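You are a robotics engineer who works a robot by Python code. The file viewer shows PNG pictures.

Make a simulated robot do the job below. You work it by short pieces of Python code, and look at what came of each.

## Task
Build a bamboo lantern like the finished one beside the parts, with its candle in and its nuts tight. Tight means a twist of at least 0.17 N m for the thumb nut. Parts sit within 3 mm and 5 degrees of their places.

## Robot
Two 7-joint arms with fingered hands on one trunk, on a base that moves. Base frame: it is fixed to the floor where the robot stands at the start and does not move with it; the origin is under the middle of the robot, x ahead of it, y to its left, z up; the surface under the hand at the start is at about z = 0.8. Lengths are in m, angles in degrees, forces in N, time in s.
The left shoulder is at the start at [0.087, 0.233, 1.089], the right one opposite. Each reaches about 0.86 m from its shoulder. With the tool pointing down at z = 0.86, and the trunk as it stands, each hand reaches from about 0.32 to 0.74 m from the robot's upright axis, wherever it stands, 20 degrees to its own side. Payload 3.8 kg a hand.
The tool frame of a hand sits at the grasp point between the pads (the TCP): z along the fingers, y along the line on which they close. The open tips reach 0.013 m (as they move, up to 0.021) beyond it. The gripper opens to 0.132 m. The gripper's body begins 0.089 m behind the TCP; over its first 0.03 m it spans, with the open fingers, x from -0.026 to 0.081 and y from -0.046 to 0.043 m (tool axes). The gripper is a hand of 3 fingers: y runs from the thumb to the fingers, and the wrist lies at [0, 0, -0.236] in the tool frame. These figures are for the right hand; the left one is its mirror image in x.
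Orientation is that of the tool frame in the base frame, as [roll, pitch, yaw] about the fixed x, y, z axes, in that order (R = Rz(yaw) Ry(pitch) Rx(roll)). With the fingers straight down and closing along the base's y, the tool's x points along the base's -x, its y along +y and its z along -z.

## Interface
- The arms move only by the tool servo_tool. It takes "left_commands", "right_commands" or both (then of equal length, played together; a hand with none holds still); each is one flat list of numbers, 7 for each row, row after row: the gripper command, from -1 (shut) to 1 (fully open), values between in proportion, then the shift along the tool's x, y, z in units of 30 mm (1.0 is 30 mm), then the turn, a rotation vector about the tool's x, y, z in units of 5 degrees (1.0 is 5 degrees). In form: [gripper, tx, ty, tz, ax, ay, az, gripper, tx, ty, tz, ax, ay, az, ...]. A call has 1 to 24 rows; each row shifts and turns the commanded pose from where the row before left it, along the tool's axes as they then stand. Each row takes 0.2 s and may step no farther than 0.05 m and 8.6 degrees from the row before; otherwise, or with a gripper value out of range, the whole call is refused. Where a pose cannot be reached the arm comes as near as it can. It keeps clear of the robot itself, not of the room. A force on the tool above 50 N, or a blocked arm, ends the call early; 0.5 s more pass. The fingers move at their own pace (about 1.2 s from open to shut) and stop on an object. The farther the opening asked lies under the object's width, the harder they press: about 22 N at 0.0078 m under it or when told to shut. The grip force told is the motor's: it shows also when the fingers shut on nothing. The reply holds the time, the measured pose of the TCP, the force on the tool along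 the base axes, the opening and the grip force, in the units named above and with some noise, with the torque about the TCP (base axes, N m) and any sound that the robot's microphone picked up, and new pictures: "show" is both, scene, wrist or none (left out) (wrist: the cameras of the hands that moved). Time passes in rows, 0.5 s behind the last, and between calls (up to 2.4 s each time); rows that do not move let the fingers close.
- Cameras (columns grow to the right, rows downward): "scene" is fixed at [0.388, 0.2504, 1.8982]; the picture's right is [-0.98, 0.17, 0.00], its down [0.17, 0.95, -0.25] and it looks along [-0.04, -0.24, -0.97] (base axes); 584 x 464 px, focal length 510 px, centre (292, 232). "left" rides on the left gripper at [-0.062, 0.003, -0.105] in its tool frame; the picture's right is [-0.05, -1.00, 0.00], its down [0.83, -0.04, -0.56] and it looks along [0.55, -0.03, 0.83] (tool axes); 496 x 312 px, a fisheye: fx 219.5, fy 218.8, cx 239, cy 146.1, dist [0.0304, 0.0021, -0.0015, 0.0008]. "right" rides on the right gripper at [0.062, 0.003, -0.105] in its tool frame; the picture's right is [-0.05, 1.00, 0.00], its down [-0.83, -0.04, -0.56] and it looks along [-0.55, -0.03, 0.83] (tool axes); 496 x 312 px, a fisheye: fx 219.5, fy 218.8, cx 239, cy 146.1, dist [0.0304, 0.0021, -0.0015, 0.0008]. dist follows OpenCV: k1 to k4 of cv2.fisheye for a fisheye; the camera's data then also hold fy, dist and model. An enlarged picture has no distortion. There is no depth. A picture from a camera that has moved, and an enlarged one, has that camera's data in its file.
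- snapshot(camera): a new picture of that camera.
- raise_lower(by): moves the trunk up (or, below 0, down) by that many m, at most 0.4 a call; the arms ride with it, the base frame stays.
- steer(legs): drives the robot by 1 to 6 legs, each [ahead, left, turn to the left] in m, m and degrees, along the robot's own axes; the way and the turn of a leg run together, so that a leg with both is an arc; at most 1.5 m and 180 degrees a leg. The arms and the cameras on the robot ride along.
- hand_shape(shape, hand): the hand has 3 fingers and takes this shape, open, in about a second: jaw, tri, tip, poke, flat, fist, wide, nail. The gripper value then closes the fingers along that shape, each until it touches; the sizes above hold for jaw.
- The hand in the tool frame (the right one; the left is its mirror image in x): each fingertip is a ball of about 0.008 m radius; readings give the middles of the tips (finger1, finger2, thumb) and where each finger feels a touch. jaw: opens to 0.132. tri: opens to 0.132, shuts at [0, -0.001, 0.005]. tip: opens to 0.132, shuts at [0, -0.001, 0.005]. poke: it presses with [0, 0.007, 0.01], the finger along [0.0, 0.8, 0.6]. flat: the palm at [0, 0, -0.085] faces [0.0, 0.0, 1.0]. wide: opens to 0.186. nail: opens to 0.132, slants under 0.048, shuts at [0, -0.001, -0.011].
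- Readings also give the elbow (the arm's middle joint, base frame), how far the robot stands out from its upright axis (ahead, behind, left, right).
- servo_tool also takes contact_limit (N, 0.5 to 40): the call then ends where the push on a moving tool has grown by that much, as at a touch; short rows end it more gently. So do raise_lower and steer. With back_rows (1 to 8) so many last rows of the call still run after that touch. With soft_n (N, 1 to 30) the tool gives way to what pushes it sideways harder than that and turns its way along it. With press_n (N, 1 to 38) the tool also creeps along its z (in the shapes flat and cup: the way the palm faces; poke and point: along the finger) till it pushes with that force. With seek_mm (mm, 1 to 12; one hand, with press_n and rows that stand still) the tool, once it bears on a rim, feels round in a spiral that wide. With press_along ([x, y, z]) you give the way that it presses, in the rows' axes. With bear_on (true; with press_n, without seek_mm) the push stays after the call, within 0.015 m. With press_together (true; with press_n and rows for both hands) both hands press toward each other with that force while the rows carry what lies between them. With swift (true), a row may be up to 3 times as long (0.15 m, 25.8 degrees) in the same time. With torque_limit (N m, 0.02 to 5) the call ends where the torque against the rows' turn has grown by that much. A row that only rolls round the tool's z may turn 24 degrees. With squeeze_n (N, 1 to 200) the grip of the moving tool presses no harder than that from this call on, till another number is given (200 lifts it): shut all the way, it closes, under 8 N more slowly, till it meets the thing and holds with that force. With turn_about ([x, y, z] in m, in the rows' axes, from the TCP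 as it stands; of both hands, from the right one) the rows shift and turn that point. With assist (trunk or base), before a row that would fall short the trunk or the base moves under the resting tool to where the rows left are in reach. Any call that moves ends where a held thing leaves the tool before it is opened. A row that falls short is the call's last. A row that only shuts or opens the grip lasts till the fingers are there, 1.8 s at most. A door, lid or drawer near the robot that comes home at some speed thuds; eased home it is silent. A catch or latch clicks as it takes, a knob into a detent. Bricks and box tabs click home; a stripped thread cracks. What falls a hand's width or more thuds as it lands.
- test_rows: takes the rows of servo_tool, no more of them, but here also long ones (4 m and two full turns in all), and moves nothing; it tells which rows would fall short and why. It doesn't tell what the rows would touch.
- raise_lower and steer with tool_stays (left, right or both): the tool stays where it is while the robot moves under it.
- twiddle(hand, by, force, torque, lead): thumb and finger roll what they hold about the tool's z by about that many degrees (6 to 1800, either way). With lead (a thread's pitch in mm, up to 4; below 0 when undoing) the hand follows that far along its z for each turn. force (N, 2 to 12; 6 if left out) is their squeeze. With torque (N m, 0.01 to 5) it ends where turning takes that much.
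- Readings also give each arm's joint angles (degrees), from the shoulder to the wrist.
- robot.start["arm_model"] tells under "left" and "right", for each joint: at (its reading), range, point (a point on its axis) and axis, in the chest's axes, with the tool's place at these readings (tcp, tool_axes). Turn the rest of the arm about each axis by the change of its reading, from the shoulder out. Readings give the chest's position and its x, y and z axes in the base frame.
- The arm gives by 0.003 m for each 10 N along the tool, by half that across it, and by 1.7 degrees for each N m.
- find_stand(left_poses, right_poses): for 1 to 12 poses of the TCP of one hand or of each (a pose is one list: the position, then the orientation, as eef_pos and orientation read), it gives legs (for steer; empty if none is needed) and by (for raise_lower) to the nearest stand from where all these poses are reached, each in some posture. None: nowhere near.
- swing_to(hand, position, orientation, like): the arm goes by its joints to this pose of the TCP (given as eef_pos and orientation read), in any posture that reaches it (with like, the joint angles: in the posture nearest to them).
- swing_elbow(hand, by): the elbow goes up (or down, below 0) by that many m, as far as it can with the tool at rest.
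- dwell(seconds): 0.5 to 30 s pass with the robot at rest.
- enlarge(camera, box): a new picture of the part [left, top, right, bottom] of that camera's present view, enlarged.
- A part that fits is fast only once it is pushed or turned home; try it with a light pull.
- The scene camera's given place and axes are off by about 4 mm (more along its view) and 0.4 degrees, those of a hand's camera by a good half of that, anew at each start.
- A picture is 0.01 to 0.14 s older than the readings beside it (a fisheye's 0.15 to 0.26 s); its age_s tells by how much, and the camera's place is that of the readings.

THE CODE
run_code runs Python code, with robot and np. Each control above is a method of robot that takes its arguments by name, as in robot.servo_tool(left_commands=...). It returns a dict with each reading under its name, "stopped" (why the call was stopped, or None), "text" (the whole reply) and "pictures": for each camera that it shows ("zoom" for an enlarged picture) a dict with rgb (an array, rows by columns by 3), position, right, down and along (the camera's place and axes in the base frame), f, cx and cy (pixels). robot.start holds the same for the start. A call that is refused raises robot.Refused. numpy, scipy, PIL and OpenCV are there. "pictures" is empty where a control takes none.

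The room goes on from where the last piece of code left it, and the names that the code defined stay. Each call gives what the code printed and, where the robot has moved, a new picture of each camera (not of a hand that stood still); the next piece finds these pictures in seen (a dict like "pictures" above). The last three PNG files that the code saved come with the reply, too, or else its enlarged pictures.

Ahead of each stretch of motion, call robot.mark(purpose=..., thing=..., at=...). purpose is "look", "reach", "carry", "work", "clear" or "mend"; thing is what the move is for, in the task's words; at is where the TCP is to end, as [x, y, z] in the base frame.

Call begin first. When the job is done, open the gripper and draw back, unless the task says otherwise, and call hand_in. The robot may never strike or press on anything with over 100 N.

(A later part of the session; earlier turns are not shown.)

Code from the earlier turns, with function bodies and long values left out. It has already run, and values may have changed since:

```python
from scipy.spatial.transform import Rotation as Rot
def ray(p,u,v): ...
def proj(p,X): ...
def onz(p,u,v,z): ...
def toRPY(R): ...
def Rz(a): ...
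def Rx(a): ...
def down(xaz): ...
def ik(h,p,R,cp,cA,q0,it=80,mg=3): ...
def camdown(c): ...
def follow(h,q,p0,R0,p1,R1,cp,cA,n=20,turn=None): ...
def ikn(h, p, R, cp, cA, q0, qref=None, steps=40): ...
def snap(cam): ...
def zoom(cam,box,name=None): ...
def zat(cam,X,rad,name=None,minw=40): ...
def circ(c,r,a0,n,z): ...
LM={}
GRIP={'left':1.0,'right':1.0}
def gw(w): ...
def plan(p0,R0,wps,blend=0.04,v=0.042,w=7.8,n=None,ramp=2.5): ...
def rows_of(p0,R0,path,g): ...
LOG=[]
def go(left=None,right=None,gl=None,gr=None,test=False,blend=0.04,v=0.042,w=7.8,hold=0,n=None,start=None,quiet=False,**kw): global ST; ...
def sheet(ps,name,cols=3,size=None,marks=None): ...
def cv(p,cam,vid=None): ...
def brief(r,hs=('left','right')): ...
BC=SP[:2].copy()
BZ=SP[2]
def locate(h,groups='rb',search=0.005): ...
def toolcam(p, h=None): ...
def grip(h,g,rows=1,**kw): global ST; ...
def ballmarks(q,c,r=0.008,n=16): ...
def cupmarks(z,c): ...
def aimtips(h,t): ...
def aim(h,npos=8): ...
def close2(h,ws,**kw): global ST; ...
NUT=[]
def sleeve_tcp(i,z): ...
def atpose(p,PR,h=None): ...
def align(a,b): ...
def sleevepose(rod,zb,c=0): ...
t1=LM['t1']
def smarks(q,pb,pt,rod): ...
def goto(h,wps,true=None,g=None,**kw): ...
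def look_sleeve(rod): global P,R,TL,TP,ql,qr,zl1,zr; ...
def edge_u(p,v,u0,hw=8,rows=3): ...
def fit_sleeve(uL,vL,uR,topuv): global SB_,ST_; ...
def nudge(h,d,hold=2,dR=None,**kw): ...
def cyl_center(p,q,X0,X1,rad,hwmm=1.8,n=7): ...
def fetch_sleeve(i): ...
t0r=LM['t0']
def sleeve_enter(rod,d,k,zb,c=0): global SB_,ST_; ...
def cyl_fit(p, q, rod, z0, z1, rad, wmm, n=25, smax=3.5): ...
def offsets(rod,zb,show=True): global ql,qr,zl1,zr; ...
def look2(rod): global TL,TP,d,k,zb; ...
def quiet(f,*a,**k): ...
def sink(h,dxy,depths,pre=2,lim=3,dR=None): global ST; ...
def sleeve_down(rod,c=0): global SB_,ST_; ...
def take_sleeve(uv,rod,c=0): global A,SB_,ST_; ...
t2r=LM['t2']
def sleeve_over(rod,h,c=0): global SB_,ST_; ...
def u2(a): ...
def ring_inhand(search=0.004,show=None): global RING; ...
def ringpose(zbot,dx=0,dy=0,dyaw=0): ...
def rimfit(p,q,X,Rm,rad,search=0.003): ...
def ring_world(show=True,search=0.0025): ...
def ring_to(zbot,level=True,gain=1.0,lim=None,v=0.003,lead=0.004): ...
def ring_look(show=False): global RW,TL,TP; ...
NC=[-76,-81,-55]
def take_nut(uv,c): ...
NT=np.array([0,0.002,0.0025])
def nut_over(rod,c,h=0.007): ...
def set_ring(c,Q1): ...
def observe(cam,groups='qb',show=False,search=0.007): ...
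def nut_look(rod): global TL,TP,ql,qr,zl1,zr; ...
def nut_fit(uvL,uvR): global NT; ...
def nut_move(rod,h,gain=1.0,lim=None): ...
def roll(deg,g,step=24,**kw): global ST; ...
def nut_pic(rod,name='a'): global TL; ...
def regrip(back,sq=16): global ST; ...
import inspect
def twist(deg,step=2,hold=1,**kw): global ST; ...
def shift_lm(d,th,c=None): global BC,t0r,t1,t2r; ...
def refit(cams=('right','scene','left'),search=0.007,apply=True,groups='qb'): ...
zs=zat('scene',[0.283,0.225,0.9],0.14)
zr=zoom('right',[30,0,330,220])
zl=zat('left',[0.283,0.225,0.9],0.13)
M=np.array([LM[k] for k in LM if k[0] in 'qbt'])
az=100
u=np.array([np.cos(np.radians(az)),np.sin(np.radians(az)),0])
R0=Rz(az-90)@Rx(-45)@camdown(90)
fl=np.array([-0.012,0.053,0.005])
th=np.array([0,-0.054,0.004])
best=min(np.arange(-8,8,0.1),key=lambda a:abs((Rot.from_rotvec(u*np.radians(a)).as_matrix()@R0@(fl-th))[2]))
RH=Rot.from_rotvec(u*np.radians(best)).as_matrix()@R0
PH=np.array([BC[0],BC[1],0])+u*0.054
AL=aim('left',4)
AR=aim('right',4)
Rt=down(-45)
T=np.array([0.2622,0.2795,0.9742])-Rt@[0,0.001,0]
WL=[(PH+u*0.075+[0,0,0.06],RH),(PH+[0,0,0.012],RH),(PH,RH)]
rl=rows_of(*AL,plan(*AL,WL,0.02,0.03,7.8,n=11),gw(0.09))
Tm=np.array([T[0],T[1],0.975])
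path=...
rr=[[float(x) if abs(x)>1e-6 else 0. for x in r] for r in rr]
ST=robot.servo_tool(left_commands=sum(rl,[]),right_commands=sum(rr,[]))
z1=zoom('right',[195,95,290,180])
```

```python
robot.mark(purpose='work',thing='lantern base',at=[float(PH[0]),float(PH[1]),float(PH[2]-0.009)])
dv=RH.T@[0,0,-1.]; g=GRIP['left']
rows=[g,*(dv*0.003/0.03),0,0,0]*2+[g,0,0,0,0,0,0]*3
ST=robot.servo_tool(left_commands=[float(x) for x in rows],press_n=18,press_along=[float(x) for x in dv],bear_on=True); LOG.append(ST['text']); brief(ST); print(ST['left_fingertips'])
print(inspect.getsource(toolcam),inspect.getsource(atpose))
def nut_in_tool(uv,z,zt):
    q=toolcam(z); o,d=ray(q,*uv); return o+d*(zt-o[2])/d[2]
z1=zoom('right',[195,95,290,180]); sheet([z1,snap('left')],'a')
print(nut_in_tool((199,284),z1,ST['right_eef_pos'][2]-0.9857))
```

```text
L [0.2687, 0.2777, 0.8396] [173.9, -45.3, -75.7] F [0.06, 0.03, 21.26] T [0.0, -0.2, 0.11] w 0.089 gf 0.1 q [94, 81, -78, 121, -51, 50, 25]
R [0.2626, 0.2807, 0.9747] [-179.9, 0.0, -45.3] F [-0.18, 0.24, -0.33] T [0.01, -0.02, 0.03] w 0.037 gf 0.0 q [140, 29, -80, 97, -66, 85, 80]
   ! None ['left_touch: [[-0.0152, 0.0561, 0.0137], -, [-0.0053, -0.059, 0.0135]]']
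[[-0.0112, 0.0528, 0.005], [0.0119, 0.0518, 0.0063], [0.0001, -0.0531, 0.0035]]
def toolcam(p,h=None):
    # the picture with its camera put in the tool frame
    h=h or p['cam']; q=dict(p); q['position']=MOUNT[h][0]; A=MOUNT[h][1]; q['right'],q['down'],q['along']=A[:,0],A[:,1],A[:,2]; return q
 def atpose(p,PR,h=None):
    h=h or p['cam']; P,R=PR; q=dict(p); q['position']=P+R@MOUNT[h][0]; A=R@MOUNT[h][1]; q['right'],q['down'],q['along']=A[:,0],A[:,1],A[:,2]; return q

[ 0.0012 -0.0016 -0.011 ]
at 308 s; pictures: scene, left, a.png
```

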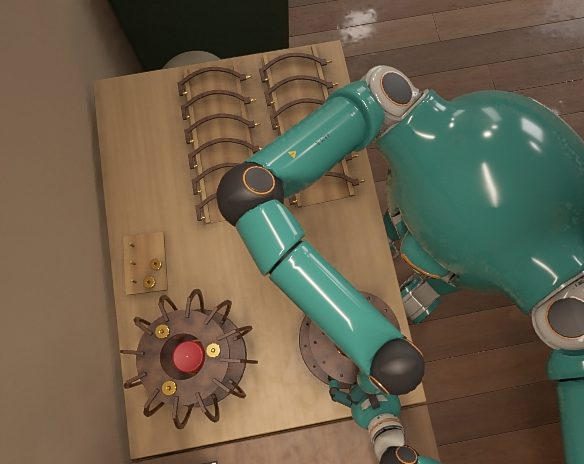

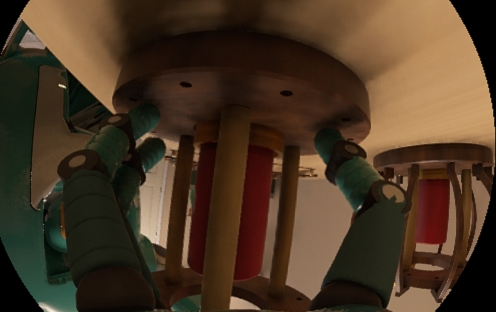

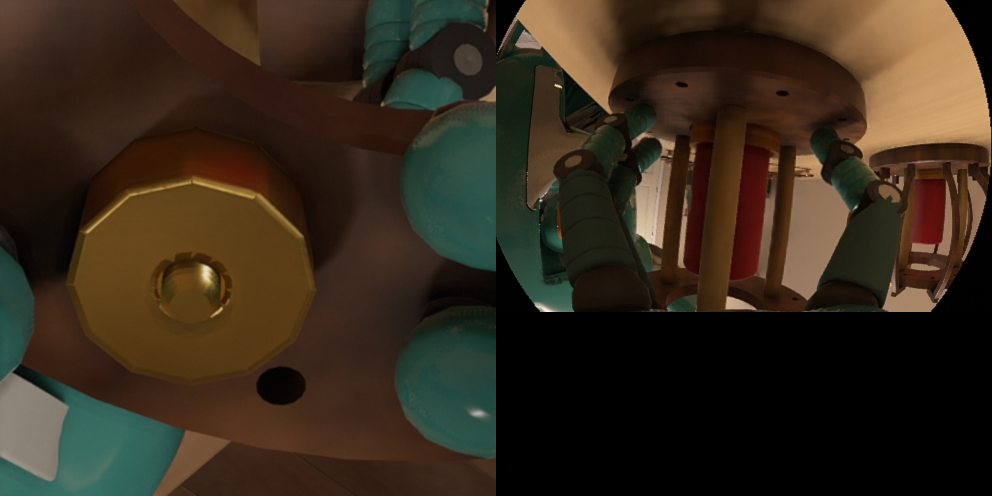

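```python
robot.mark(purpose='work',thing='thumb nut',at=[0.2635,0.281,0.973])
g=gw(0.036); g2=gw(0.003)
ST=robot.servo_tool(right_commands=[gw(0.03),-0.3/30,-2.6/30,1.2/30,0,0,0]+[gw(0.026),0,0,0,0,0,0]+[g2,0,0,0,0,0,0],squeeze_n=13); GRIP['right']=g2; LOG.append(ST['text']); brief(ST); print(ST['right_fingertips'])
def tipcentre(h='right'):
    T=np.array(ST[h+'_fingertips'])[:,:2]; A=2*(T[1:]-T[0]); b=(T[1:]**2).sum(1)-(T[0]**2).sum(); c=np.linalg.solve(A,b); return (c*1000).round(1),round(np.linalg.norm(T[0]-c)*1000,1)
print(tipcentre())
z1=zoom('right',[195,95,290,180]); sheet([z1],'a')
```

```text
L [0.2674, 0.2777, 0.8388] [174.3, -45.3, -75.9] F [-1.4, 0.08, 17.18] T [-0.06, -0.29, 0.07] w 0.0897 gf 0.1 q [93, 81, -78, 121, -51, 50, 24]
R [0.2628, 0.2811, 0.9738] [-179.9, 0.0, -45.3] F [-0.92, -0.04, 0.35] T [-0.04, 0.03, -0.06] w 0.0152 gf 12.5 q [139, 29, -80, 97, -66, 85, 80]
   ! None ['left_touch: [[-0.0163, 0.057, 0.0132], -, [-0.0049, -0.0598, 0.0132]]', 'right_touch: [[0.0069, 0.0096, -0.005], [-0.007, 0.0087, -0.0053], [-0.0005, -0.0119, -0.0127]]']
[[0.0128, 0.0155, -0.0111], [-0.0114, 0.0137, -0.0109], [-0.0007, -0.019, -0.0123]]
(array([ 1.8, -0.1]), np.float64(19.1))
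at 311 s; pictures: scene, right, a.png
```

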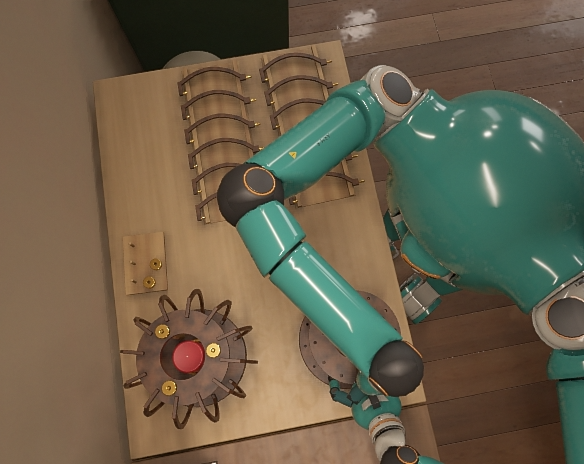

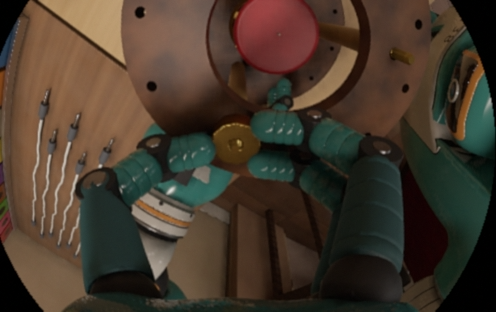

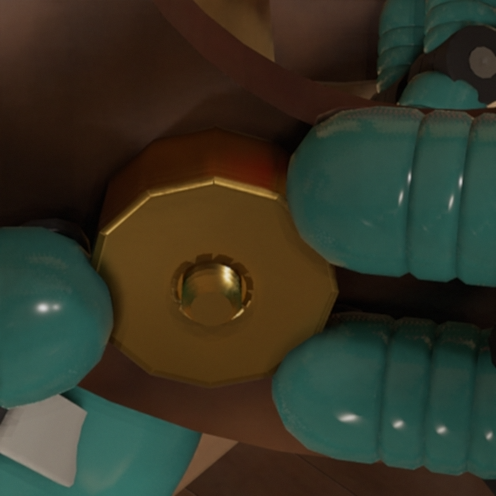

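```python
def twist(deg,step=3,about=(0.0015,0,0),**kw):
    global ST
    n=int(round(deg/step)); g=GRIP['right']
    ST=robot.servo_tool(right_commands=sum([[g,0,0,0,0,0,step/5]]*n,[]),turn_about=list(about),**kw); LOG.append(ST['text']); brief(ST); print('  tips',ST['right_fingertips'],tipcentre())
twist(24,torque_limit=0.34)
z2=zoom('right',[195,95,290,180]); sheet([z1,z2],'a')
```

```text
L [0.2673, 0.2778, 0.8389] [174.2, -45.3, -76.0] F [-2.5, 1.4, 19.4] T [0.04, -0.25, 0.01] w 0.0904 gf 0.2 q [93, 81, -78, 121, -51, 50, 24]
R [0.2659, 0.2805, 0.9738] [179.9, -0.1, -68.5] F [-1.2, -6.7, -0.9] T [0.01, 0.0, 0.25] w 0.0149 gf 13.0 q [141, 30, -83, 97, -64, 83, 102]
   ! None ['left_touch: [[-0.0167, 0.0571, 0.0143], -, [-0.0049, -0.0598, 0.0132]]', 'right_touch: [[0.0067, 0.0092, -0.0041], [-0.0073, 0.01, -0.0046], [0.0012, -0.0118, -0.0113]]']
  tips [[0.0125, 0.0145, -0.0106], [-0.0103, 0.0158, -0.0102], [0.001, -0.0185, -0.0129]] (array([0.3, 0.3]), np.float64(18.8))
at 313 s; pictures: scene, right, a.png
```

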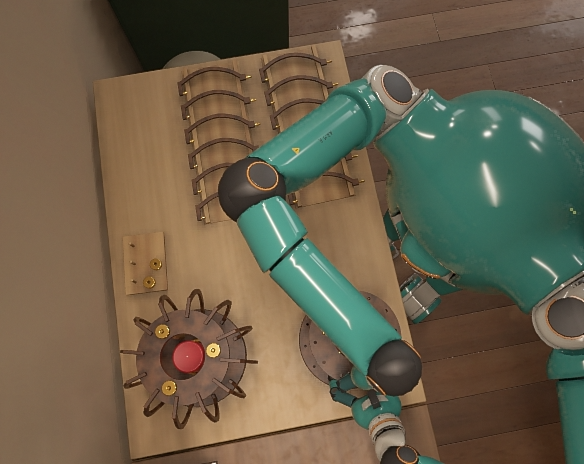

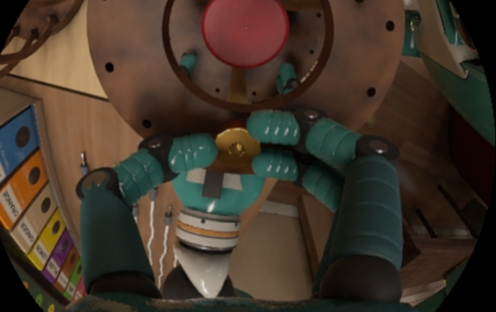

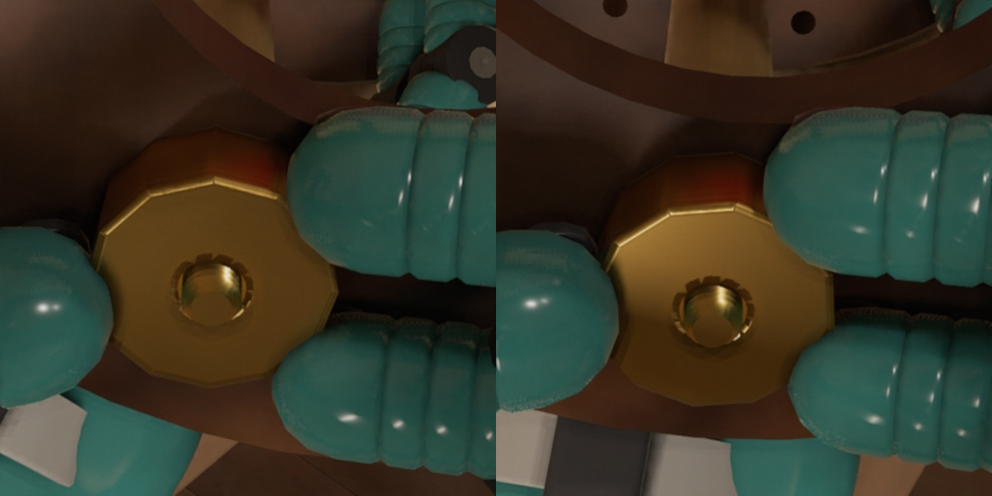

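```python
ST=robot.dwell(seconds=0.5); brief(ST)
print(NUT,NC, NT)
```

```text
L [0.2672, 0.2778, 0.8389] [174.2, -45.3, -75.9] F [-1.77, 1.63, 18.75] T [0.03, -0.17, -0.11] w 0.0907 gf 0.1 q [93, 81, -78, 121, -51, 50, 24]
R [0.2659, 0.2805, 0.9739] [179.9, -0.1, -68.5] F [-0.75, -6.22, 0.0] T [-0.01, -0.01, 0.22] w 0.0149 gf 13.1 q [141, 30, -83, 97, -64, 83, 102]
   ! None ['left_touch: [[-0.0163, 0.0577, 0.0137], -, [-0.0055, -0.0597, 0.0133]]', 'right_touch: [[0.0067, 0.0091, -0.0044], [-0.0072, 0.0101, -0.0038], [0.0008, -0.0115, -0.0108]]']
[array([ 0.6556, -0.0451,  0.8199]), array([ 0.6483, -0.0042,  0.8196]), array([0.6664, 0.0328, 0.8205])] [-76, -81, -55] [0.0004 0.002  0.0021]
at 314 s; pictures: scene
```

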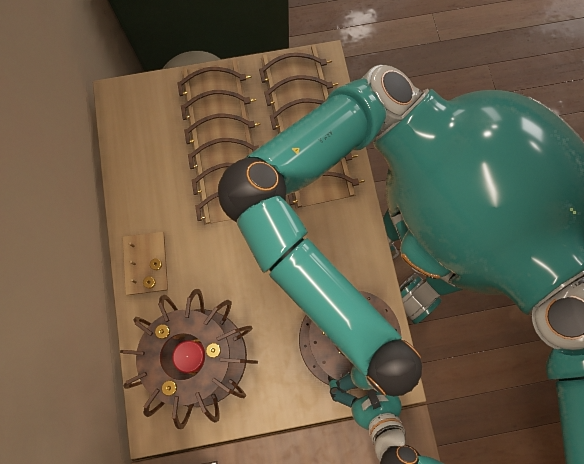

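```python
zb=zat('scene',[0.672,-0.005,0.815],0.075); q=cv(zb,'scene')
sheet([zb],'a',marks=[proj(q,np.array(NUT))])
for rod,nm in ((t0r,'t0'),(t2r,'t2')):
    for c in (-140,-90,-30,30,90,150,180):
        r=ik('right',np.array([rod[0],rod[1],0.975]),down(c)) if False else None
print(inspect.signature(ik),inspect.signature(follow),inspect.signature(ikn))
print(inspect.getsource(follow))
```

```text
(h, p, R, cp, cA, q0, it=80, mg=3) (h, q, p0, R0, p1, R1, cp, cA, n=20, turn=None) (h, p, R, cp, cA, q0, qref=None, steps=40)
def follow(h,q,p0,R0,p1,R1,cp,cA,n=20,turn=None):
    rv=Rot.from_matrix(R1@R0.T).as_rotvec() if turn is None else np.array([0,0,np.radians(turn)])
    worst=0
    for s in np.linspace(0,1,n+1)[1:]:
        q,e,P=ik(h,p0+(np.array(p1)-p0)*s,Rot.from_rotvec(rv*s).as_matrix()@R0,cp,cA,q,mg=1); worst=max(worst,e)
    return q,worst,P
at 314 s; pictures: a.png
```

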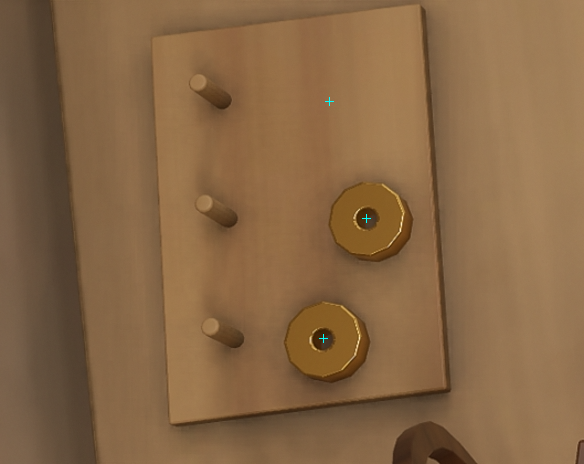

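```python
PEG=[onz(q,u,v,0.808) for u,v in ((223,101),(229,219),(235,340))]; print(PEG)
def clear(c,X,obs):
    R=down(c); out=9
    for x,sg in ((0.012,1),(-0.012,1),(0,-1)):
        for y in np.linspace(0.026,0.06,8):
            p=X+R@[x,sg*y,0]
            for o,r in obs: out=min(out,np.hypot(*(p-o)[:2])-r-0.009)
    return out
for i,obs in ((1,[(p,0.003) for p in PEG]+[(NUT[2],0.012)]),(2,[(p,0.003) for p in PEG])):
    print(i,[(c,round(clear(c,NUT[i],obs)*1000)) for c in range(-180,181,10)])
print(robot.start['arm_model']['right'].keys() if isinstance(robot.start['arm_model']['right'],dict) else '', [j['range'] for j in robot.start['arm_model']['right']['joints']] if 'joints' in robot.start['arm_model']['right'] else robot.start['arm_model']['right'])
```

```text
[array([ 0.6932, -0.0549,  0.808 ]), array([ 0.6955, -0.0149,  0.808 ]), array([0.6979, 0.0253, 0.808 ])]
1 [(-180, -15), (-170, -8), (-160, -3), (-150, 1), (-140, -4), (-130, 0), (-120, 2), (-110, -6), (-100, -9), (-90, -1), (-80, 7), (-70, -1), (-60, -10), (-50, -4), (-40, -11), (-30, -18), (-20, -17), (-10, -10), (0, -3), (10, 3), (20, 1), (30, -6), (40, 1), (50, -5), (60, -10), (70, -6), (80, -2), (90, -10), (100, -5), (110, -10), (120, -10), (130, -16), (140, -19), (150, -12), (160, -13), (170, -20), (180, -15)]
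2 [(-180, 17), (-170, 8), (-160, -1), (-150, -10), (-140, -4), (-130, 3), (-120, -3), (-110, -8), (-100, -10), (-90, -5), (-80, 1), (-70, 6), (-60, 10), (-50, 15), (-40, 19), (-30, 23), (-20, 20), (-10, 13), (0, 5), (10, -3), (20, -11), (30, -1), (40, -8), (50, -9), (60, -9), (70, -4), (80, -2), (90, -7), (100, -11), (110, -6), (120, -1), (130, 3), (140, 8), (150, 13), (160, 18), (170, 22), (180, 17)]
dict_keys(['at', 'range', 'point', 'axis', 'slides', 'tcp', 'tool_axes']) {'at': [17.85, 146.67, 26.8, 116.78, -37.04, 74.34, 132.95], 'range': [[-66.0, 170.0], [-23.0, 147.0], [-147.0, 147.0], [2.0, 144.0], [-164.0, 164.0], [-115.0, 115.0], [-172.0, 172.0]], 'point': [[0.02, -0.1739, 0.0], [0.0263, -0.2426, 0.0009], [0.0074, -0.2966, 0.0789], [-0.0146, -0.4093, 0.2755], [0.0617, -0.3556, 0.3107], [0.2137, -0.2229, 0.3262], [0.2384, -0.2228, 0.2771]], 'axis': [[0.0, -0.9553, 0.2955], [-0.9518, -0.0906, -0.2929], [-0.1949, -0.5585, 0.8063], [-0.6404, 0.6951, 0.3266], [0.7511, 0.6557, 0.077], [-0.608, 0.7323, -0.3067], [0.4507, 0.0003, -0.8927]], 'slides': [False, False, False, False, False, False, False], 'tcp': [0.3202, -0.2228, 0.1153], 'tool_axes': [[-0.8927, 0.0006, -0.4507], [0.0004, 1.0, 0.0005], [0.4507, 0.0003, -0.8927]]}
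at 314 s; pictures: none, as the robot has not moved
```

```python
robot.mark(purpose='reach',thing='thumb nut',at=[float(NUT[1][0]),float(NUT[1][1]),0.81])
A=aim('right',4); Rt=down(-80); H=np.array([NUT[1][0],NUT[1][1],0.838])
W=[(A[0]+[0,0,0.05],A[1]),([0.46,0.02,1.03],Rt),(H+[0,0,0.06],Rt),(H,Rt)]
if go(right=W+[(H-[0,0,0.033],Rt)],test=True,blend=[0.02,0.1,0.04,0.01],start={'right':A}):
    zpre=zoom('right',[195,95,290,180])
    ST=robot.servo_tool(right_commands=[gw(0.033),0,0,0,0,0,0]); GRIP['right']=gw(0.033); brief(ST)
    z2=zoom('right',[195,95,290,180]); sheet([zpre,z2],'b')
    go(right=W,blend=[0.02,0.1,0.04],start={'right':A},v=0.04,hold=1); brief(ST,['left'])
    A=aim('right',8); z=zat('right',NUT[1],0.03); sheet([z],'a',marks=[proj(atpose(z,A),circ(NUT[1],0.012,0,12,0.82))]); print(A[0],ST['right_fingertips'])
```

```text
19 rows: ['every row is in reach']
L [0.2673, 0.2778, 0.839] [174.2, -45.4, -75.9] F [-2.28, 0.76, 18.91] T [0.06, -0.31, 0.02] w 0.0907 gf 0.1 q [93, 81, -78, 121, -51, 50, 24]
R [0.2657, 0.2802, 0.9738] [-180.0, 0.0, -68.1] F [-0.42, -0.52, -0.31] T [0.01, 0.01, 0.01] w 0.0329 gf 0.0 q [141, 30, -83, 97, -64, 83, 102]
   ! None ['left_touch: [[-0.0174, 0.0572, 0.0145], -, [-0.0042, -0.0598, 0.013]]']
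R [0.649, -0.0021, 0.8388] [-179.8, -0.1, -79.7] F [0.4, -0.4, -0.5] T [0.04, 0.04, 0.0] w 0.0333 gf 0.1 q [112, 75, -90, 84, -79, 78, 50]
   ! None ['left_touch: [[-0.016, 0.0556, 0.014], -, [-0.0049, -0.0611, 0.0131]]']
   err right [0.7 2.1 0.8] [-0.06 -0.21  0.3 ] rows 20
L [0.2672, 0.2775, 0.8388] [174.1, -45.2, -76.0] F [-2.3, 1.0, 17.6] T [0.03, -0.18, 0.02] w 0.0894 gf 0.2 q [94, 81, -78, 121, -51, 50, 25]
   ! None ['left_touch: [[-0.016, 0.0556, 0.014], -, [-0.0049, -0.0611, 0.0131]]']
[ 0.6483 -0.0045  0.8381] [[0.0126, 0.0252, -0.0109], [-0.0119, 0.0247, -0.0119], [0.0004, -0.0259, -0.013]]
at 321 s; pictures: scene, right, b.png, a.png
```

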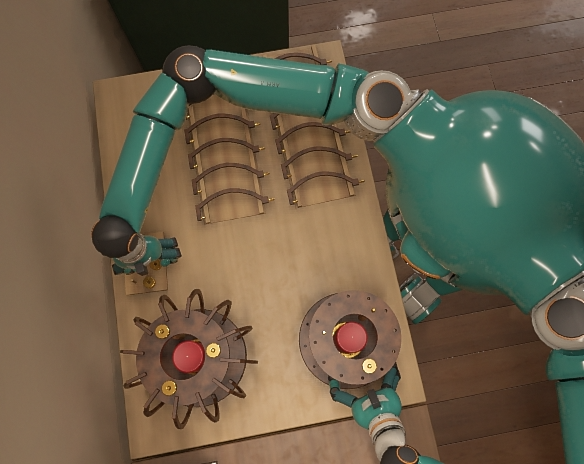

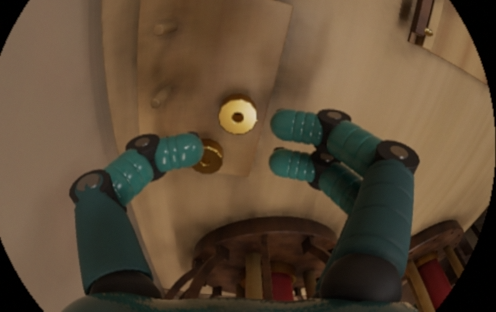

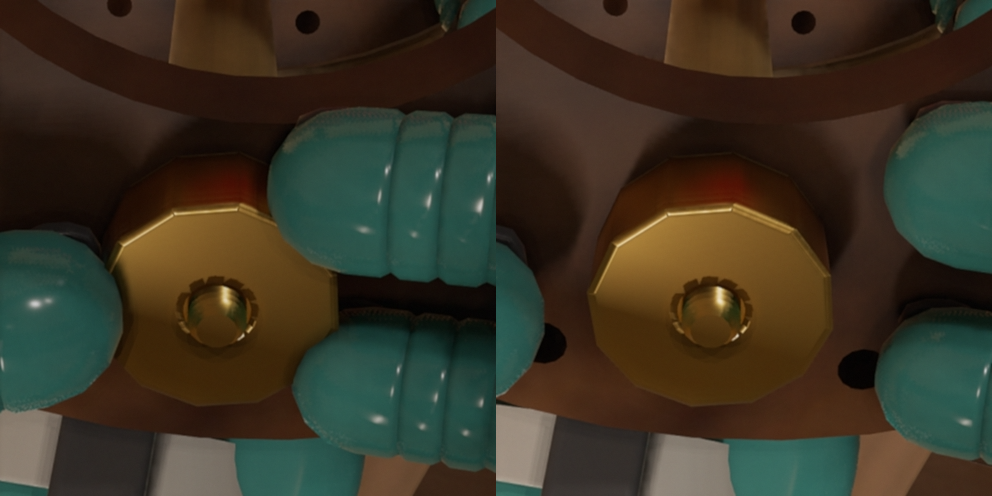

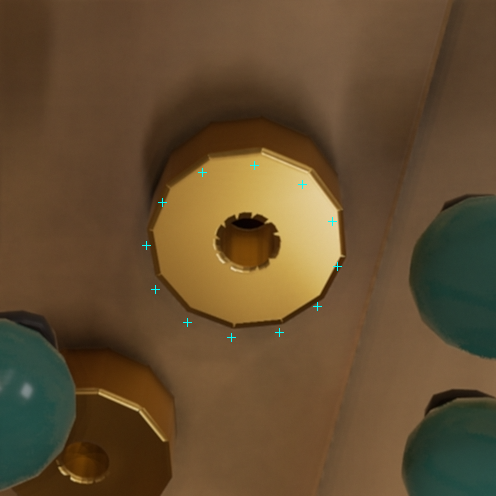

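```python
def take_nut2(uv,c):
    X=onz(atpose(z,A),*uv,0.8196); print(X); Rt=down(c); T=X-Rt@[0,0.0005,0]
    go(right=[([T[0],T[1],0.826],Rt),([T[0],T[1],0.813],Rt)],start={'right':A},v=0.009,blend=0.002,quiet=True)
    go(right=[([T[0],T[1],0.8062],Rt)],start={'right':(np.array([T[0],T[1],0.813]),Rt)},v=0.003,contact_limit=2.5)
    close2('right',[0.024,0.008],squeeze_n=8); print(tipcentre())
take_nut2((248,240),-80)
z1=zoom('right',[195,95,290,180]); sheet([z1],'a')
```

```text
[ 0.6479 -0.0063  0.8196]
R [0.6485, -0.0052, 0.8059] [-179.8, -0.1, -79.9] F [-0.5, -0.3, 0.3] T [-0.03, 0.0, -0.02] w 0.0333 gf 0.1 q [107, 74, -90, 83, -80, 74, 50]
   ! None ['left_touch: [[-0.017, 0.0562, 0.014], -, [-0.0058, -0.0601, 0.0128]]']
   err right [ 0.1  1.  -0.3] [-0.06 -0.21  0.1 ] rows 5
R [0.6483, -0.0068, 0.8069] [-179.8, -0.1, -79.9] F [-0.18, -0.02, 0.18] T [-0.02, 0.05, 0.02] w 0.0161 gf 5.4 q [107, 74, -90, 84, -80, 74, 50]
   ! None ['left_touch: [[-0.0161, 0.0561, 0.0137], -, [-0.0055, -0.0599, 0.0137]]', 'right_touch: [[0.006, 0.0108, -0.0082], [-0.0068, 0.0108, -0.0063], [0.0012, -0.0111, -0.0116]]']
   tips [[0.0122, 0.0149, -0.0112], [-0.0117, 0.0165, -0.0114], [-0.0004, -0.0178, -0.0126]]
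(array([-0.7,  1.1]), np.float64(18.9))
at 326 s; pictures: scene, right, a.png
```

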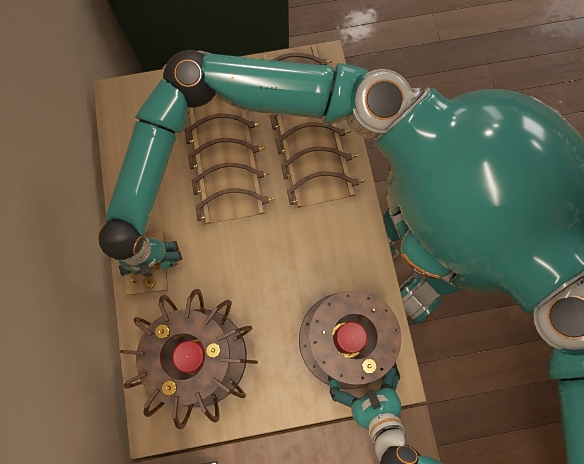

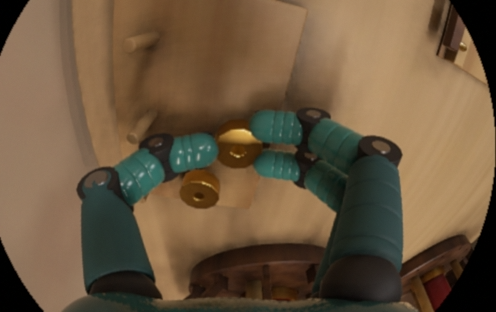

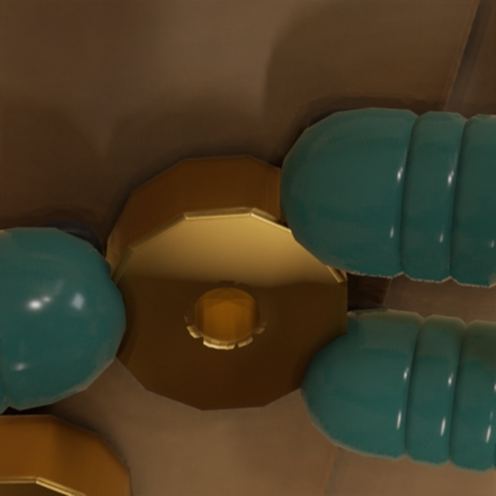

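```python
NT=nut_in_tool((226,312),z1,-0.0125); print(NT)
nut_over(t0r,48,h=0.007)
print(tipcentre())
TP=locate('right','qb'); P,R=TP
z2=zoom('right',[195,85,290,180]); 
print('rod in tool',R.T@(t0r-P))
sheet([z2],'a',marks=[proj(toolcam(z2),np.vstack([circ(NT,0.012,0,12,NT[2]),R.T@(t0r-P),R.T@(t0r-[0,0,0.0137]-P)]))])
```

```text
[-0.0013  0.001  -0.0125]
28 rows: ['every row is in reach']
R [0.2333, 0.1909, 0.9953] [-179.9, 0.3, 47.9] F [0.05, 0.28, -0.64] T [-0.01, 0.0, 0.0] w 0.0162 gf 5.7 q [140, 40, -75, 118, -62, 84, -2]
   ! None ['left_touch: [[-0.0156, 0.0569, 0.0137], -, [-0.0055, -0.0602, 0.0132]]', 'right_touch: [[0.0062, 0.0093, -0.009], [-0.007, 0.0109, -0.0056], [0.001, -0.0111, -0.0125]]']
   err right [-2.1  1.6  0.1] [-0.16  0.28 -0.1 ] rows 30
(array([-0.7,  1.1]), np.float64(18.9))
view 120 right 5 [0.32 0.04]
  resect rms 0.03 [ 0.1   0.14  0.17  0.    0.12 -0.46]
  tool [0.2344 0.1889 0.9943] [-179.95    0.16   48.34] minus reading [ 1.1 -2.  -1. ] [ 0.07 -0.13  0.44]
rod in tool [-0.0004  0.0014  0.0056]
at 333 s; pictures: scene, right, a.png
```

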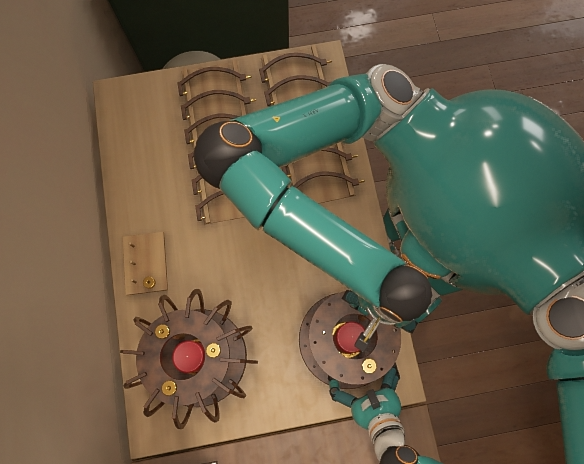

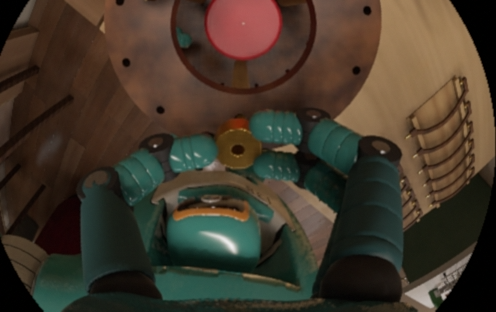

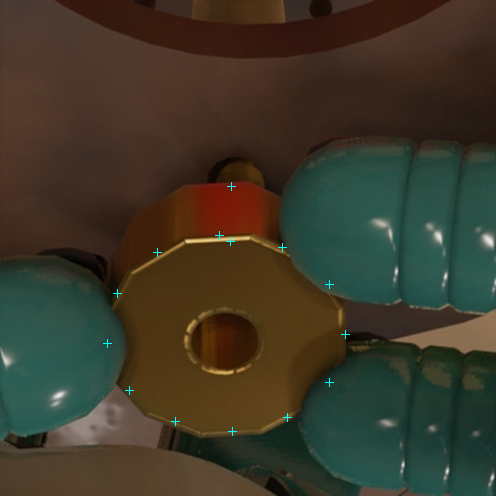

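```python
z3=zoom('right',[220,105,260,145]); q=toolcam(z3)
Xr=R.T@(t0r-[0,0,0.0137]-P); print(Xr)
t=np.linspace(0,2*np.pi,12,endpoint=False); C=lambda c,r: np.array(c)+r*np.stack([np.cos(t),np.sin(t),0*t],1)
sheet([z3],'a',marks=[proj(q,np.vstack([C(Xr,0.0028),Xr]))]); print(proj(q,Xr), proj(q,Xr+[0.001,0,0]),proj(q,Xr+[0,0.001,0]))
```

```text
[-0.0003  0.0014  0.0193]
[[242.2965 203.6374]] [[241.5975 191.475 ]] [[255.7637 203.0209]]
at 333 s; pictures: a.png
```

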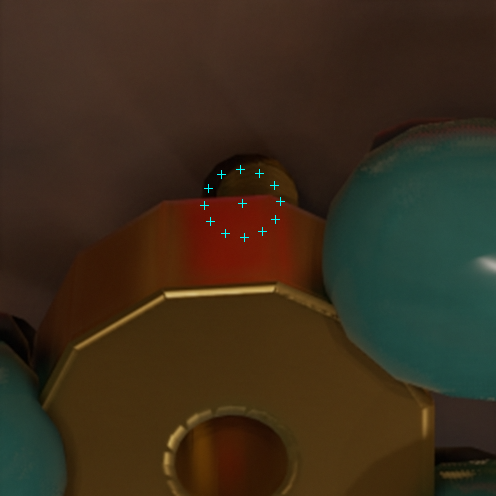

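```python
d=R@[0.0013,0.0014,0]*1000
ok=sink('right',d[:2],[2,4,6,8,10,12,14,15.5,17,18],pre=1,lim=2.5)
print(tipcentre())
TP=locate('right','qb'); P,R=TP; print('rod in tool',R.T@(t0r-P))
z2=zoom('right',[195,85,290,180]); sheet([z2],'a',marks=[proj(toolcam(z2),np.vstack([circ(NT,0.012,0,12,NT[2]),R.T@(t0r-P)]))])
```

```text
aim [0.2357 0.1894 0.9951]
R [0.2375, 0.1893, 0.9775] [180.0, 0.3, 47.9] F [-1.4, -0.7, 0.5] T [0.0, -0.01, 0.01] w 0.0162 gf 7.8 q [139, 40, -77, 119, -64, 83, -2]
   ! stopped in row 11 (right hand): the force on the tool changed by as much as was asked; the commanded pose now lies on the row's line, as far along as the tool got ['left_touch: [[-0.0161, 0.0558, 0.014], -, [-0.0047, -0.0596, 0.0132]]', 'right_touch: [[0.0059, 0.0105, -0.008], [-0.0078, 0.0107, -0.0064], [0.0012, -0.0111, -0.0104]]', "stopped in row 11 (right hand): the force on the tool changed by as much as was asked; the commanded pose now lies on the row's line, as far along as the tool got"]
(array([-1.5,  0.9]), np.float64(18.7))
view 121 right 10 [2.47 0.69]
  resect rms 0.21 [ 0.6   1.05  0.98 -0.25 -0.33 -0.48]
  tool [0.2373 0.1885 0.9775] [-179.67    0.33   48.1 ] minus reading [-0.2 -0.8 -0. ] [0.2  0.27 0.2 ]
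rod in tool [-0.0021 -0.0011 -0.0112]
at 336 s; pictures: scene, right, a.png
```

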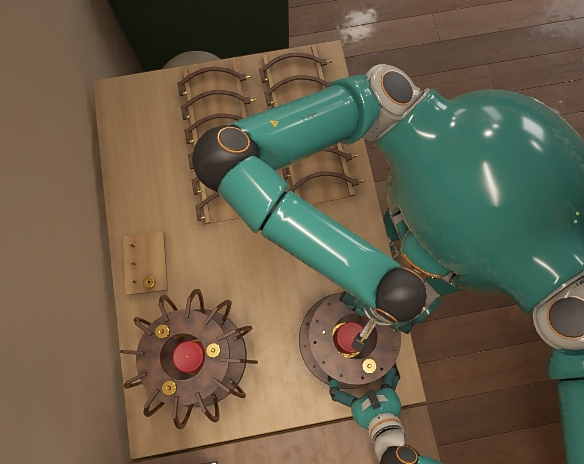

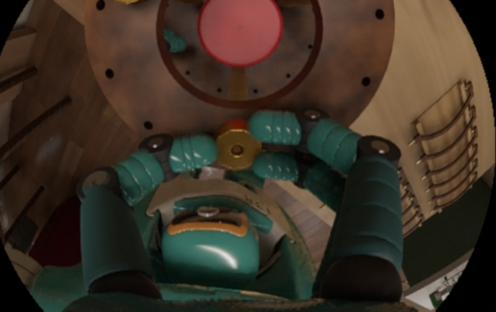

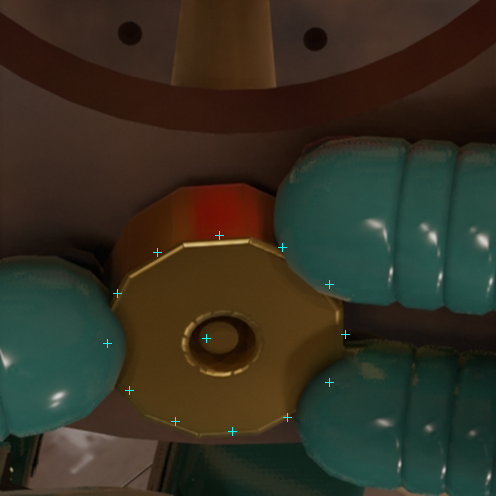

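```python
g=GRIP['right']
for tot in (160,-140,-165):
    n=8; t_=robot.test_rows(right_commands=sum([[g,0,0,0,0,0,tot/n/5]]*n,[]))['text']; print(tot,[l for l in t_.split('\n') if 'fingertips' not in l])
robot.mark(purpose='work',thing='thumb nut',at=[float(t0r[0]),float(t0r[1]),0.974])
AB=[-0.0012,0.001,0]
roll(155,g,turn_about=AB,press_n=2,torque_limit=0.25); print(tipcentre())
z3=zoom('right',[195,85,290,180]); sheet([z2,z3],'a')
```

```text
160 ['every row is in reach']
-140 ['every row is in reach']
-165 ['every row is in reach']
R [0.2368, 0.1858, 0.9756] [179.8, 0.2, -107.2] F [-2.9, -1.3, 2.4] T [0.02, 0.03, 0.03] w 0.0155 gf 8.0 q [159, 41, -98, 120, -52, 65, 142]
   ! None ['left_touch: [[-0.0156, 0.0565, 0.0147], -, [-0.0052, -0.0599, 0.0128]]', 'right_touch: [[0.0074, 0.0097, -0.0052], [-0.007, 0.0107, -0.0057], [0.0016, -0.0114, -0.012]]']
(array([-1.2,  1. ]), np.float64(18.8))
at 338 s; pictures: scene, right, a.png
```

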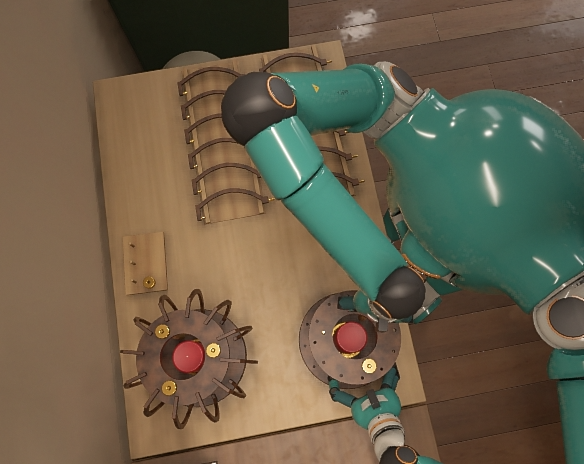

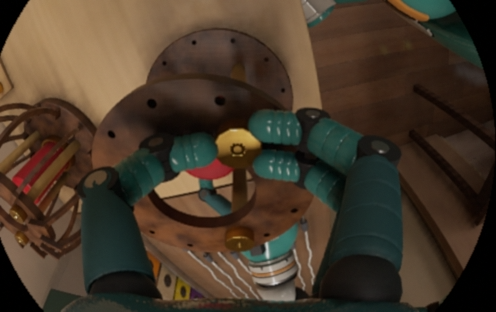

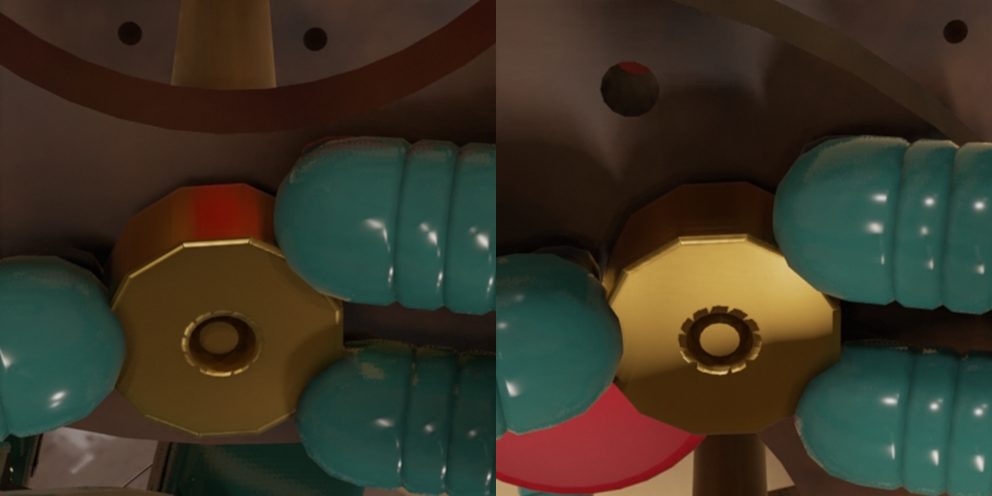

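```python
def prof(tot,lead=(),mx=23.5):
    rest=abs(tot)-sum(lead); n=int(np.ceil(rest/mx+0.5)); w=np.ones(n); w[-1]=0.5
    return [np.sign(tot)*x for x in list(lead)+list(w/w.sum()*rest)]
def wind_back(c_to,zaim,AB,shift=(0,0)):
    global ST
    A=aim('right',4); tot=(c_to-toRPY(A[1])[2])%360; g=gw(0.034); dz=A[0][2]-zaim
    rows=[g,0,0,0,0,0,0.04]+[g,shift[0]/30,shift[1]/30,dz/0.03,0,0,-0.4]+sum([[g,0,0,0,0,0,x/5] for x in prof(-(tot-1.8),(12,))],[])
    ST=robot.servo_tool(right_commands=[float(x) for x in rows],turn_about=AB); GRIP['right']=g; LOG.append(ST['text']); brief(ST,['right'])
def drive(tot,AB,sq=10,lim=0.16):
    global ST
    g=gw(0.004)
    rows=sum([[g,0,0,0,0,0,x/5] for x in prof(tot,(0.5,3,12))],[])
    ST=robot.servo_tool(right_commands=[float(x) for x in rows],turn_about=AB,squeeze_n=sq,torque_limit=lim); GRIP['right']=g; LOG.append(ST['text']); brief(ST,['right']); print('  ',tipcentre()); return bool(ST['stopped'])
print(aim('right',8)[0])
wind_back(160,0.9755,AB)
z2=zoom('right',[195,85,290,180])
print(nut_in_tool((225,340),z2,ST['right_eef_pos'][2]-0.9887))
sheet([z3,z2],'a',marks=[None,proj(toolcam(z2),circ(np.array(AB),0.012,0,12,ST['right_eef_pos'][2]-0.9887))])
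```

```text
[0.2384 0.1865 0.9762]
R [0.237, 0.1876, 0.9755] [179.9, 0.0, 160.2] F [-0.4, 0.7, 0.2] T [0.03, 0.01, 0.0] w 0.0329 gf 0.0 q [125, 35, -62, 119, -72, 98, -108]
   ! None ['left_touch: [[-0.0164, 0.0563, 0.0141], -, [-0.0053, -0.0605, 0.0126]]']
[-0.001   0.0009 -0.0132]
at 342 s; pictures: scene, right, a.png
```

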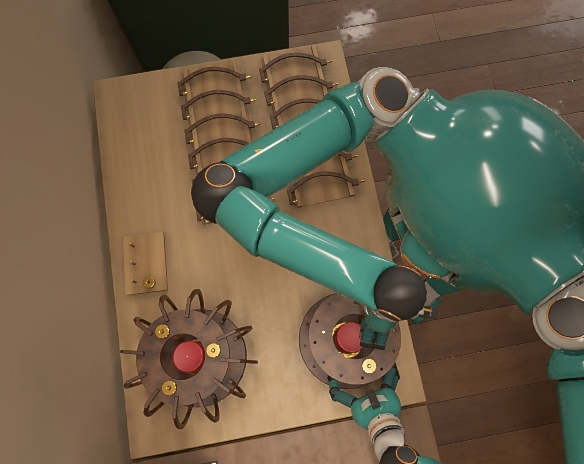

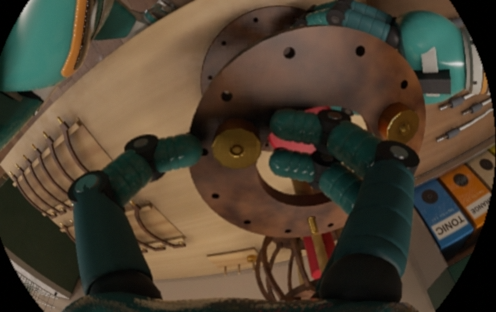

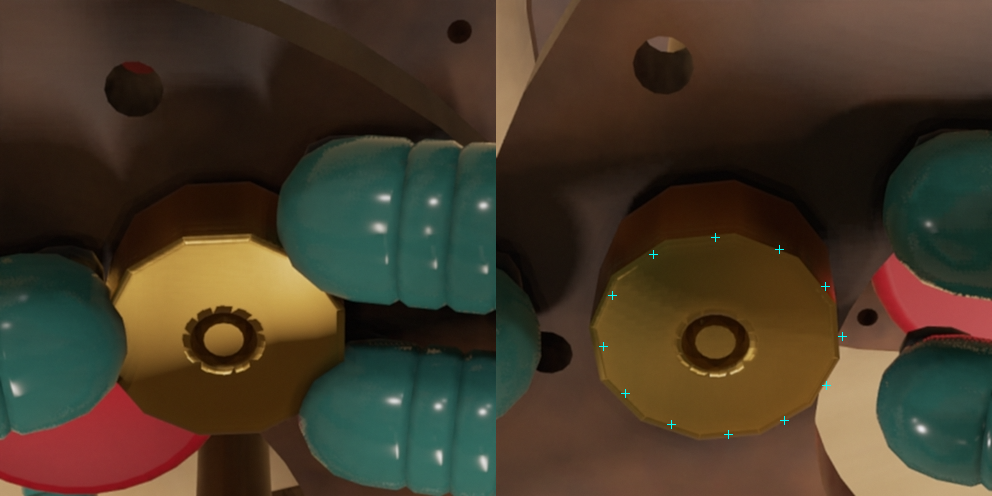

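```python
pics=[]
for k,zn in enumerate((0.9750,0.9745,None)):
    st=drive(255,AB); pics.append(zoom('right',[205,115,275,185]))
    if st or zn is None: break
    wind_back(160,zn,AB)
sheet(pics,'a')
```

```text
R [0.2366, 0.1858, 0.9743] [-179.9, 0.2, -95.5] F [-1.7, -3.5, 0.2] T [0.05, 0.06, 0.02] w 0.0141 gf 10.3 q [153, 42, -92, 120, -56, 69, 135]
   ! None ['left_touch: [[-0.0158, 0.0561, 0.0134], -, [-0.0058, -0.0608, 0.0125]]', 'right_touch: [[0.0058, 0.0083, -0.0063], [-0.0067, 0.0117, -0.0049], [-0.002, -0.0122, -0.0115]]']
   (array([-2.6,  0.3]), np.float64(18.7))
R [0.2368, 0.1867, 0.9732] [179.8, 0.1, 160.2] F [-0.3, -0.8, -0.4] T [0.01, 0.01, -0.01] w 0.0346 gf 0.0 q [124, 34, -60, 120, -73, 99, -107]
   ! None ['left_touch: [[-0.0163, 0.0555, 0.0136], -, [-0.0051, -0.0596, 0.0124]]']
R [0.2382, 0.1868, 0.9745] [179.8, -0.1, -95.4] F [-0.8, -0.1, -2.3] T [0.01, 0.0, 0.04] w 0.0144 gf 9.8 q [153, 42, -92, 120, -57, 70, 135]
   ! None ['left_touch: [[-0.0159, 0.056, 0.0143], -, [-0.0053, -0.0617, 0.0133]]', 'right_touch: [[0.0065, 0.0088, -0.005], [-0.0069, 0.0091, -0.0035], [0.001, -0.0111, -0.012]]']
   (array([-0.7,  0.8]), np.float64(18.3))
R [0.2361, 0.1873, 0.9739] [-179.9, 0.0, 160.5] F [-0.4, 0.0, 0.2] T [0.03, 0.0, -0.01] w 0.0335 gf 0.0 q [124, 34, -61, 120, -73, 99, -107]
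   ! None ['left_touch: [[-0.0158, 0.0562, 0.014], -, [-0.0049, -0.0597, 0.0131]]']
R [0.2378, 0.1852, 0.973] [-179.9, -0.1, -95.2] F [-3.7, -0.4, 0.1] T [-0.06, 0.0, 0.05] w 0.0139 gf 10.0 q [154, 42, -93, 120, -56, 69, 134]
   ! None ['left_touch: [[-0.0159, 0.0548, 0.0138], -, [-0.005, -0.0598, 0.013]]', 'right_touch: [[0.0063, 0.0085, -0.0053], [-0.0074, 0.0093, -0.0082], [0.0, -0.0118, -0.0121]]']
   (array([-0.7,  0.1]), np.float64(18.6))
at 358 s; pictures: scene, right, a.png
```

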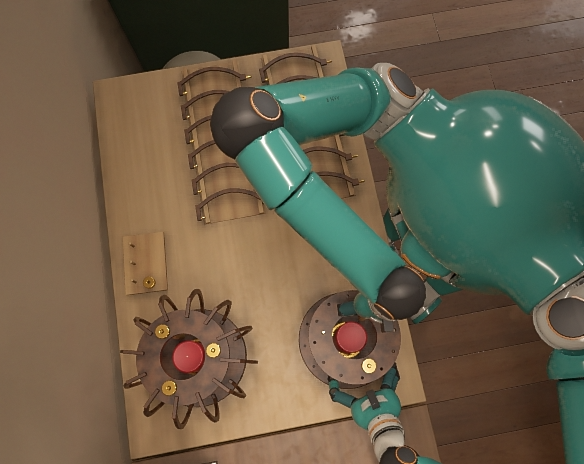

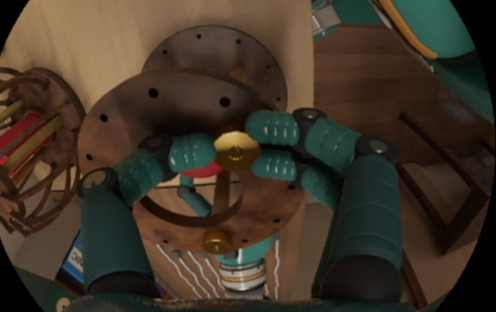

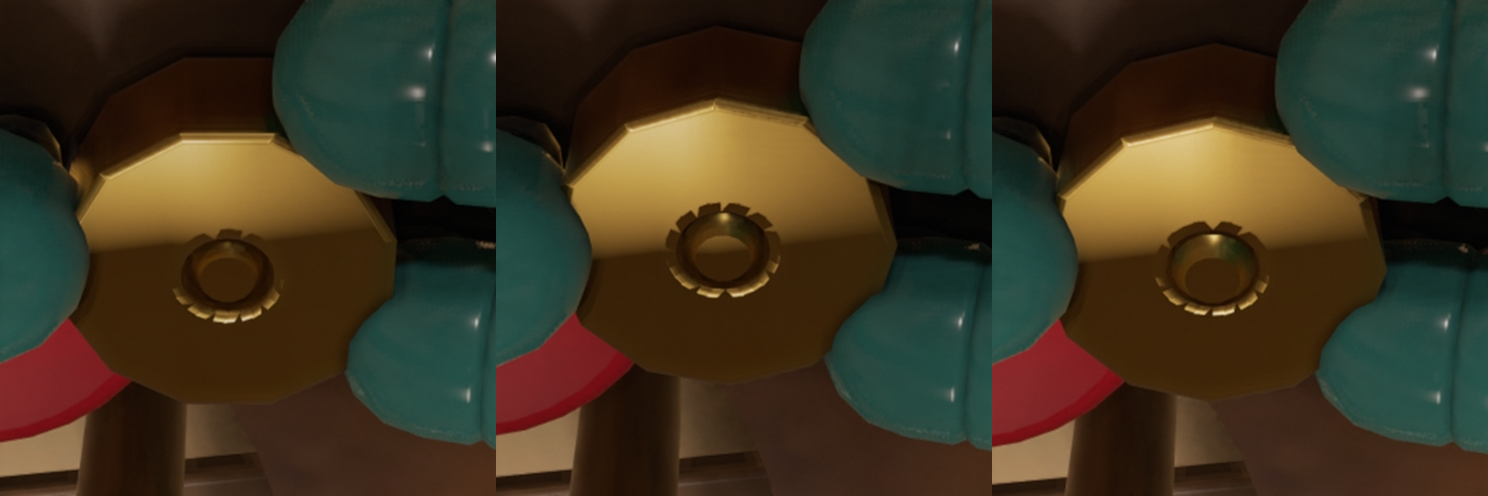

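```python
pics=[]; AB=[-0.0003,0.0007,0]
for k in range(2):
    wind_back(160,0.9742,AB)
    st=drive(255,AB,sq=12.5,lim=0.17); pics.append(zoom('right',[205,115,275,185]))
    if st or ST['right_torque'][2]>0.1: break
sheet(pics,'a')
```

```text
R [0.2385, 0.1872, 0.9736] [179.7, 0.0, 160.0] F [-0.1, 0.1, 0.2] T [0.0, 0.02, 0.01] w 0.0335 gf 0.0 q [120, 33, -59, 120, -75, 101, -107]
   ! None ['left_touch: [[-0.0155, 0.0566, 0.0142], -, [-0.0051, -0.06, 0.0134]]']
R [0.2375, 0.186, 0.9728] [179.8, 0.1, -95.2] F [-3.4, -3.9, 0.0] T [0.02, 0.06, 0.04] w 0.0141 gf 12.7 q [150, 41, -91, 120, -59, 70, 136]
   ! None ['left_touch: [[-0.0164, 0.0566, 0.0134], -, [-0.0049, -0.0608, 0.0141]]', 'right_touch: [[0.0063, 0.0077, -0.005], [-0.0067, 0.0098, -0.0048], [0.0003, -0.0132, -0.0114]]']
   (array([ 0. , -0.5]), np.float64(18.7))
R [0.2379, 0.1863, 0.9731] [179.8, -0.2, 160.0] F [-0.6, 0.0, -0.4] T [-0.02, -0.03, 0.03] w 0.0349 gf 0.0 q [121, 33, -60, 120, -75, 100, -107]
   ! None ['left_touch: [[-0.0159, 0.056, 0.0143], -, [-0.0052, -0.0613, 0.0133]]']
R [0.2376, 0.1888, 0.9732] [179.8, 0.2, -95.1] F [-1.2, 1.6, 0.3] T [-0.03, 0.08, 0.02] w 0.0135 gf 12.6 q [149, 41, -90, 120, -59, 70, 136]
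   ! None ['left_touch: [[-0.0162, 0.0551, 0.014], -, [-0.0051, -0.0597, 0.0128]]', 'right_touch: [[0.0073, 0.0106, -0.0046], [-0.0072, 0.0088, -0.004], [0.0006, -0.012, -0.0116]]']
   (array([1. , 0.6]), np.float64(18.5))
at 372 s; pictures: scene, a.png
```

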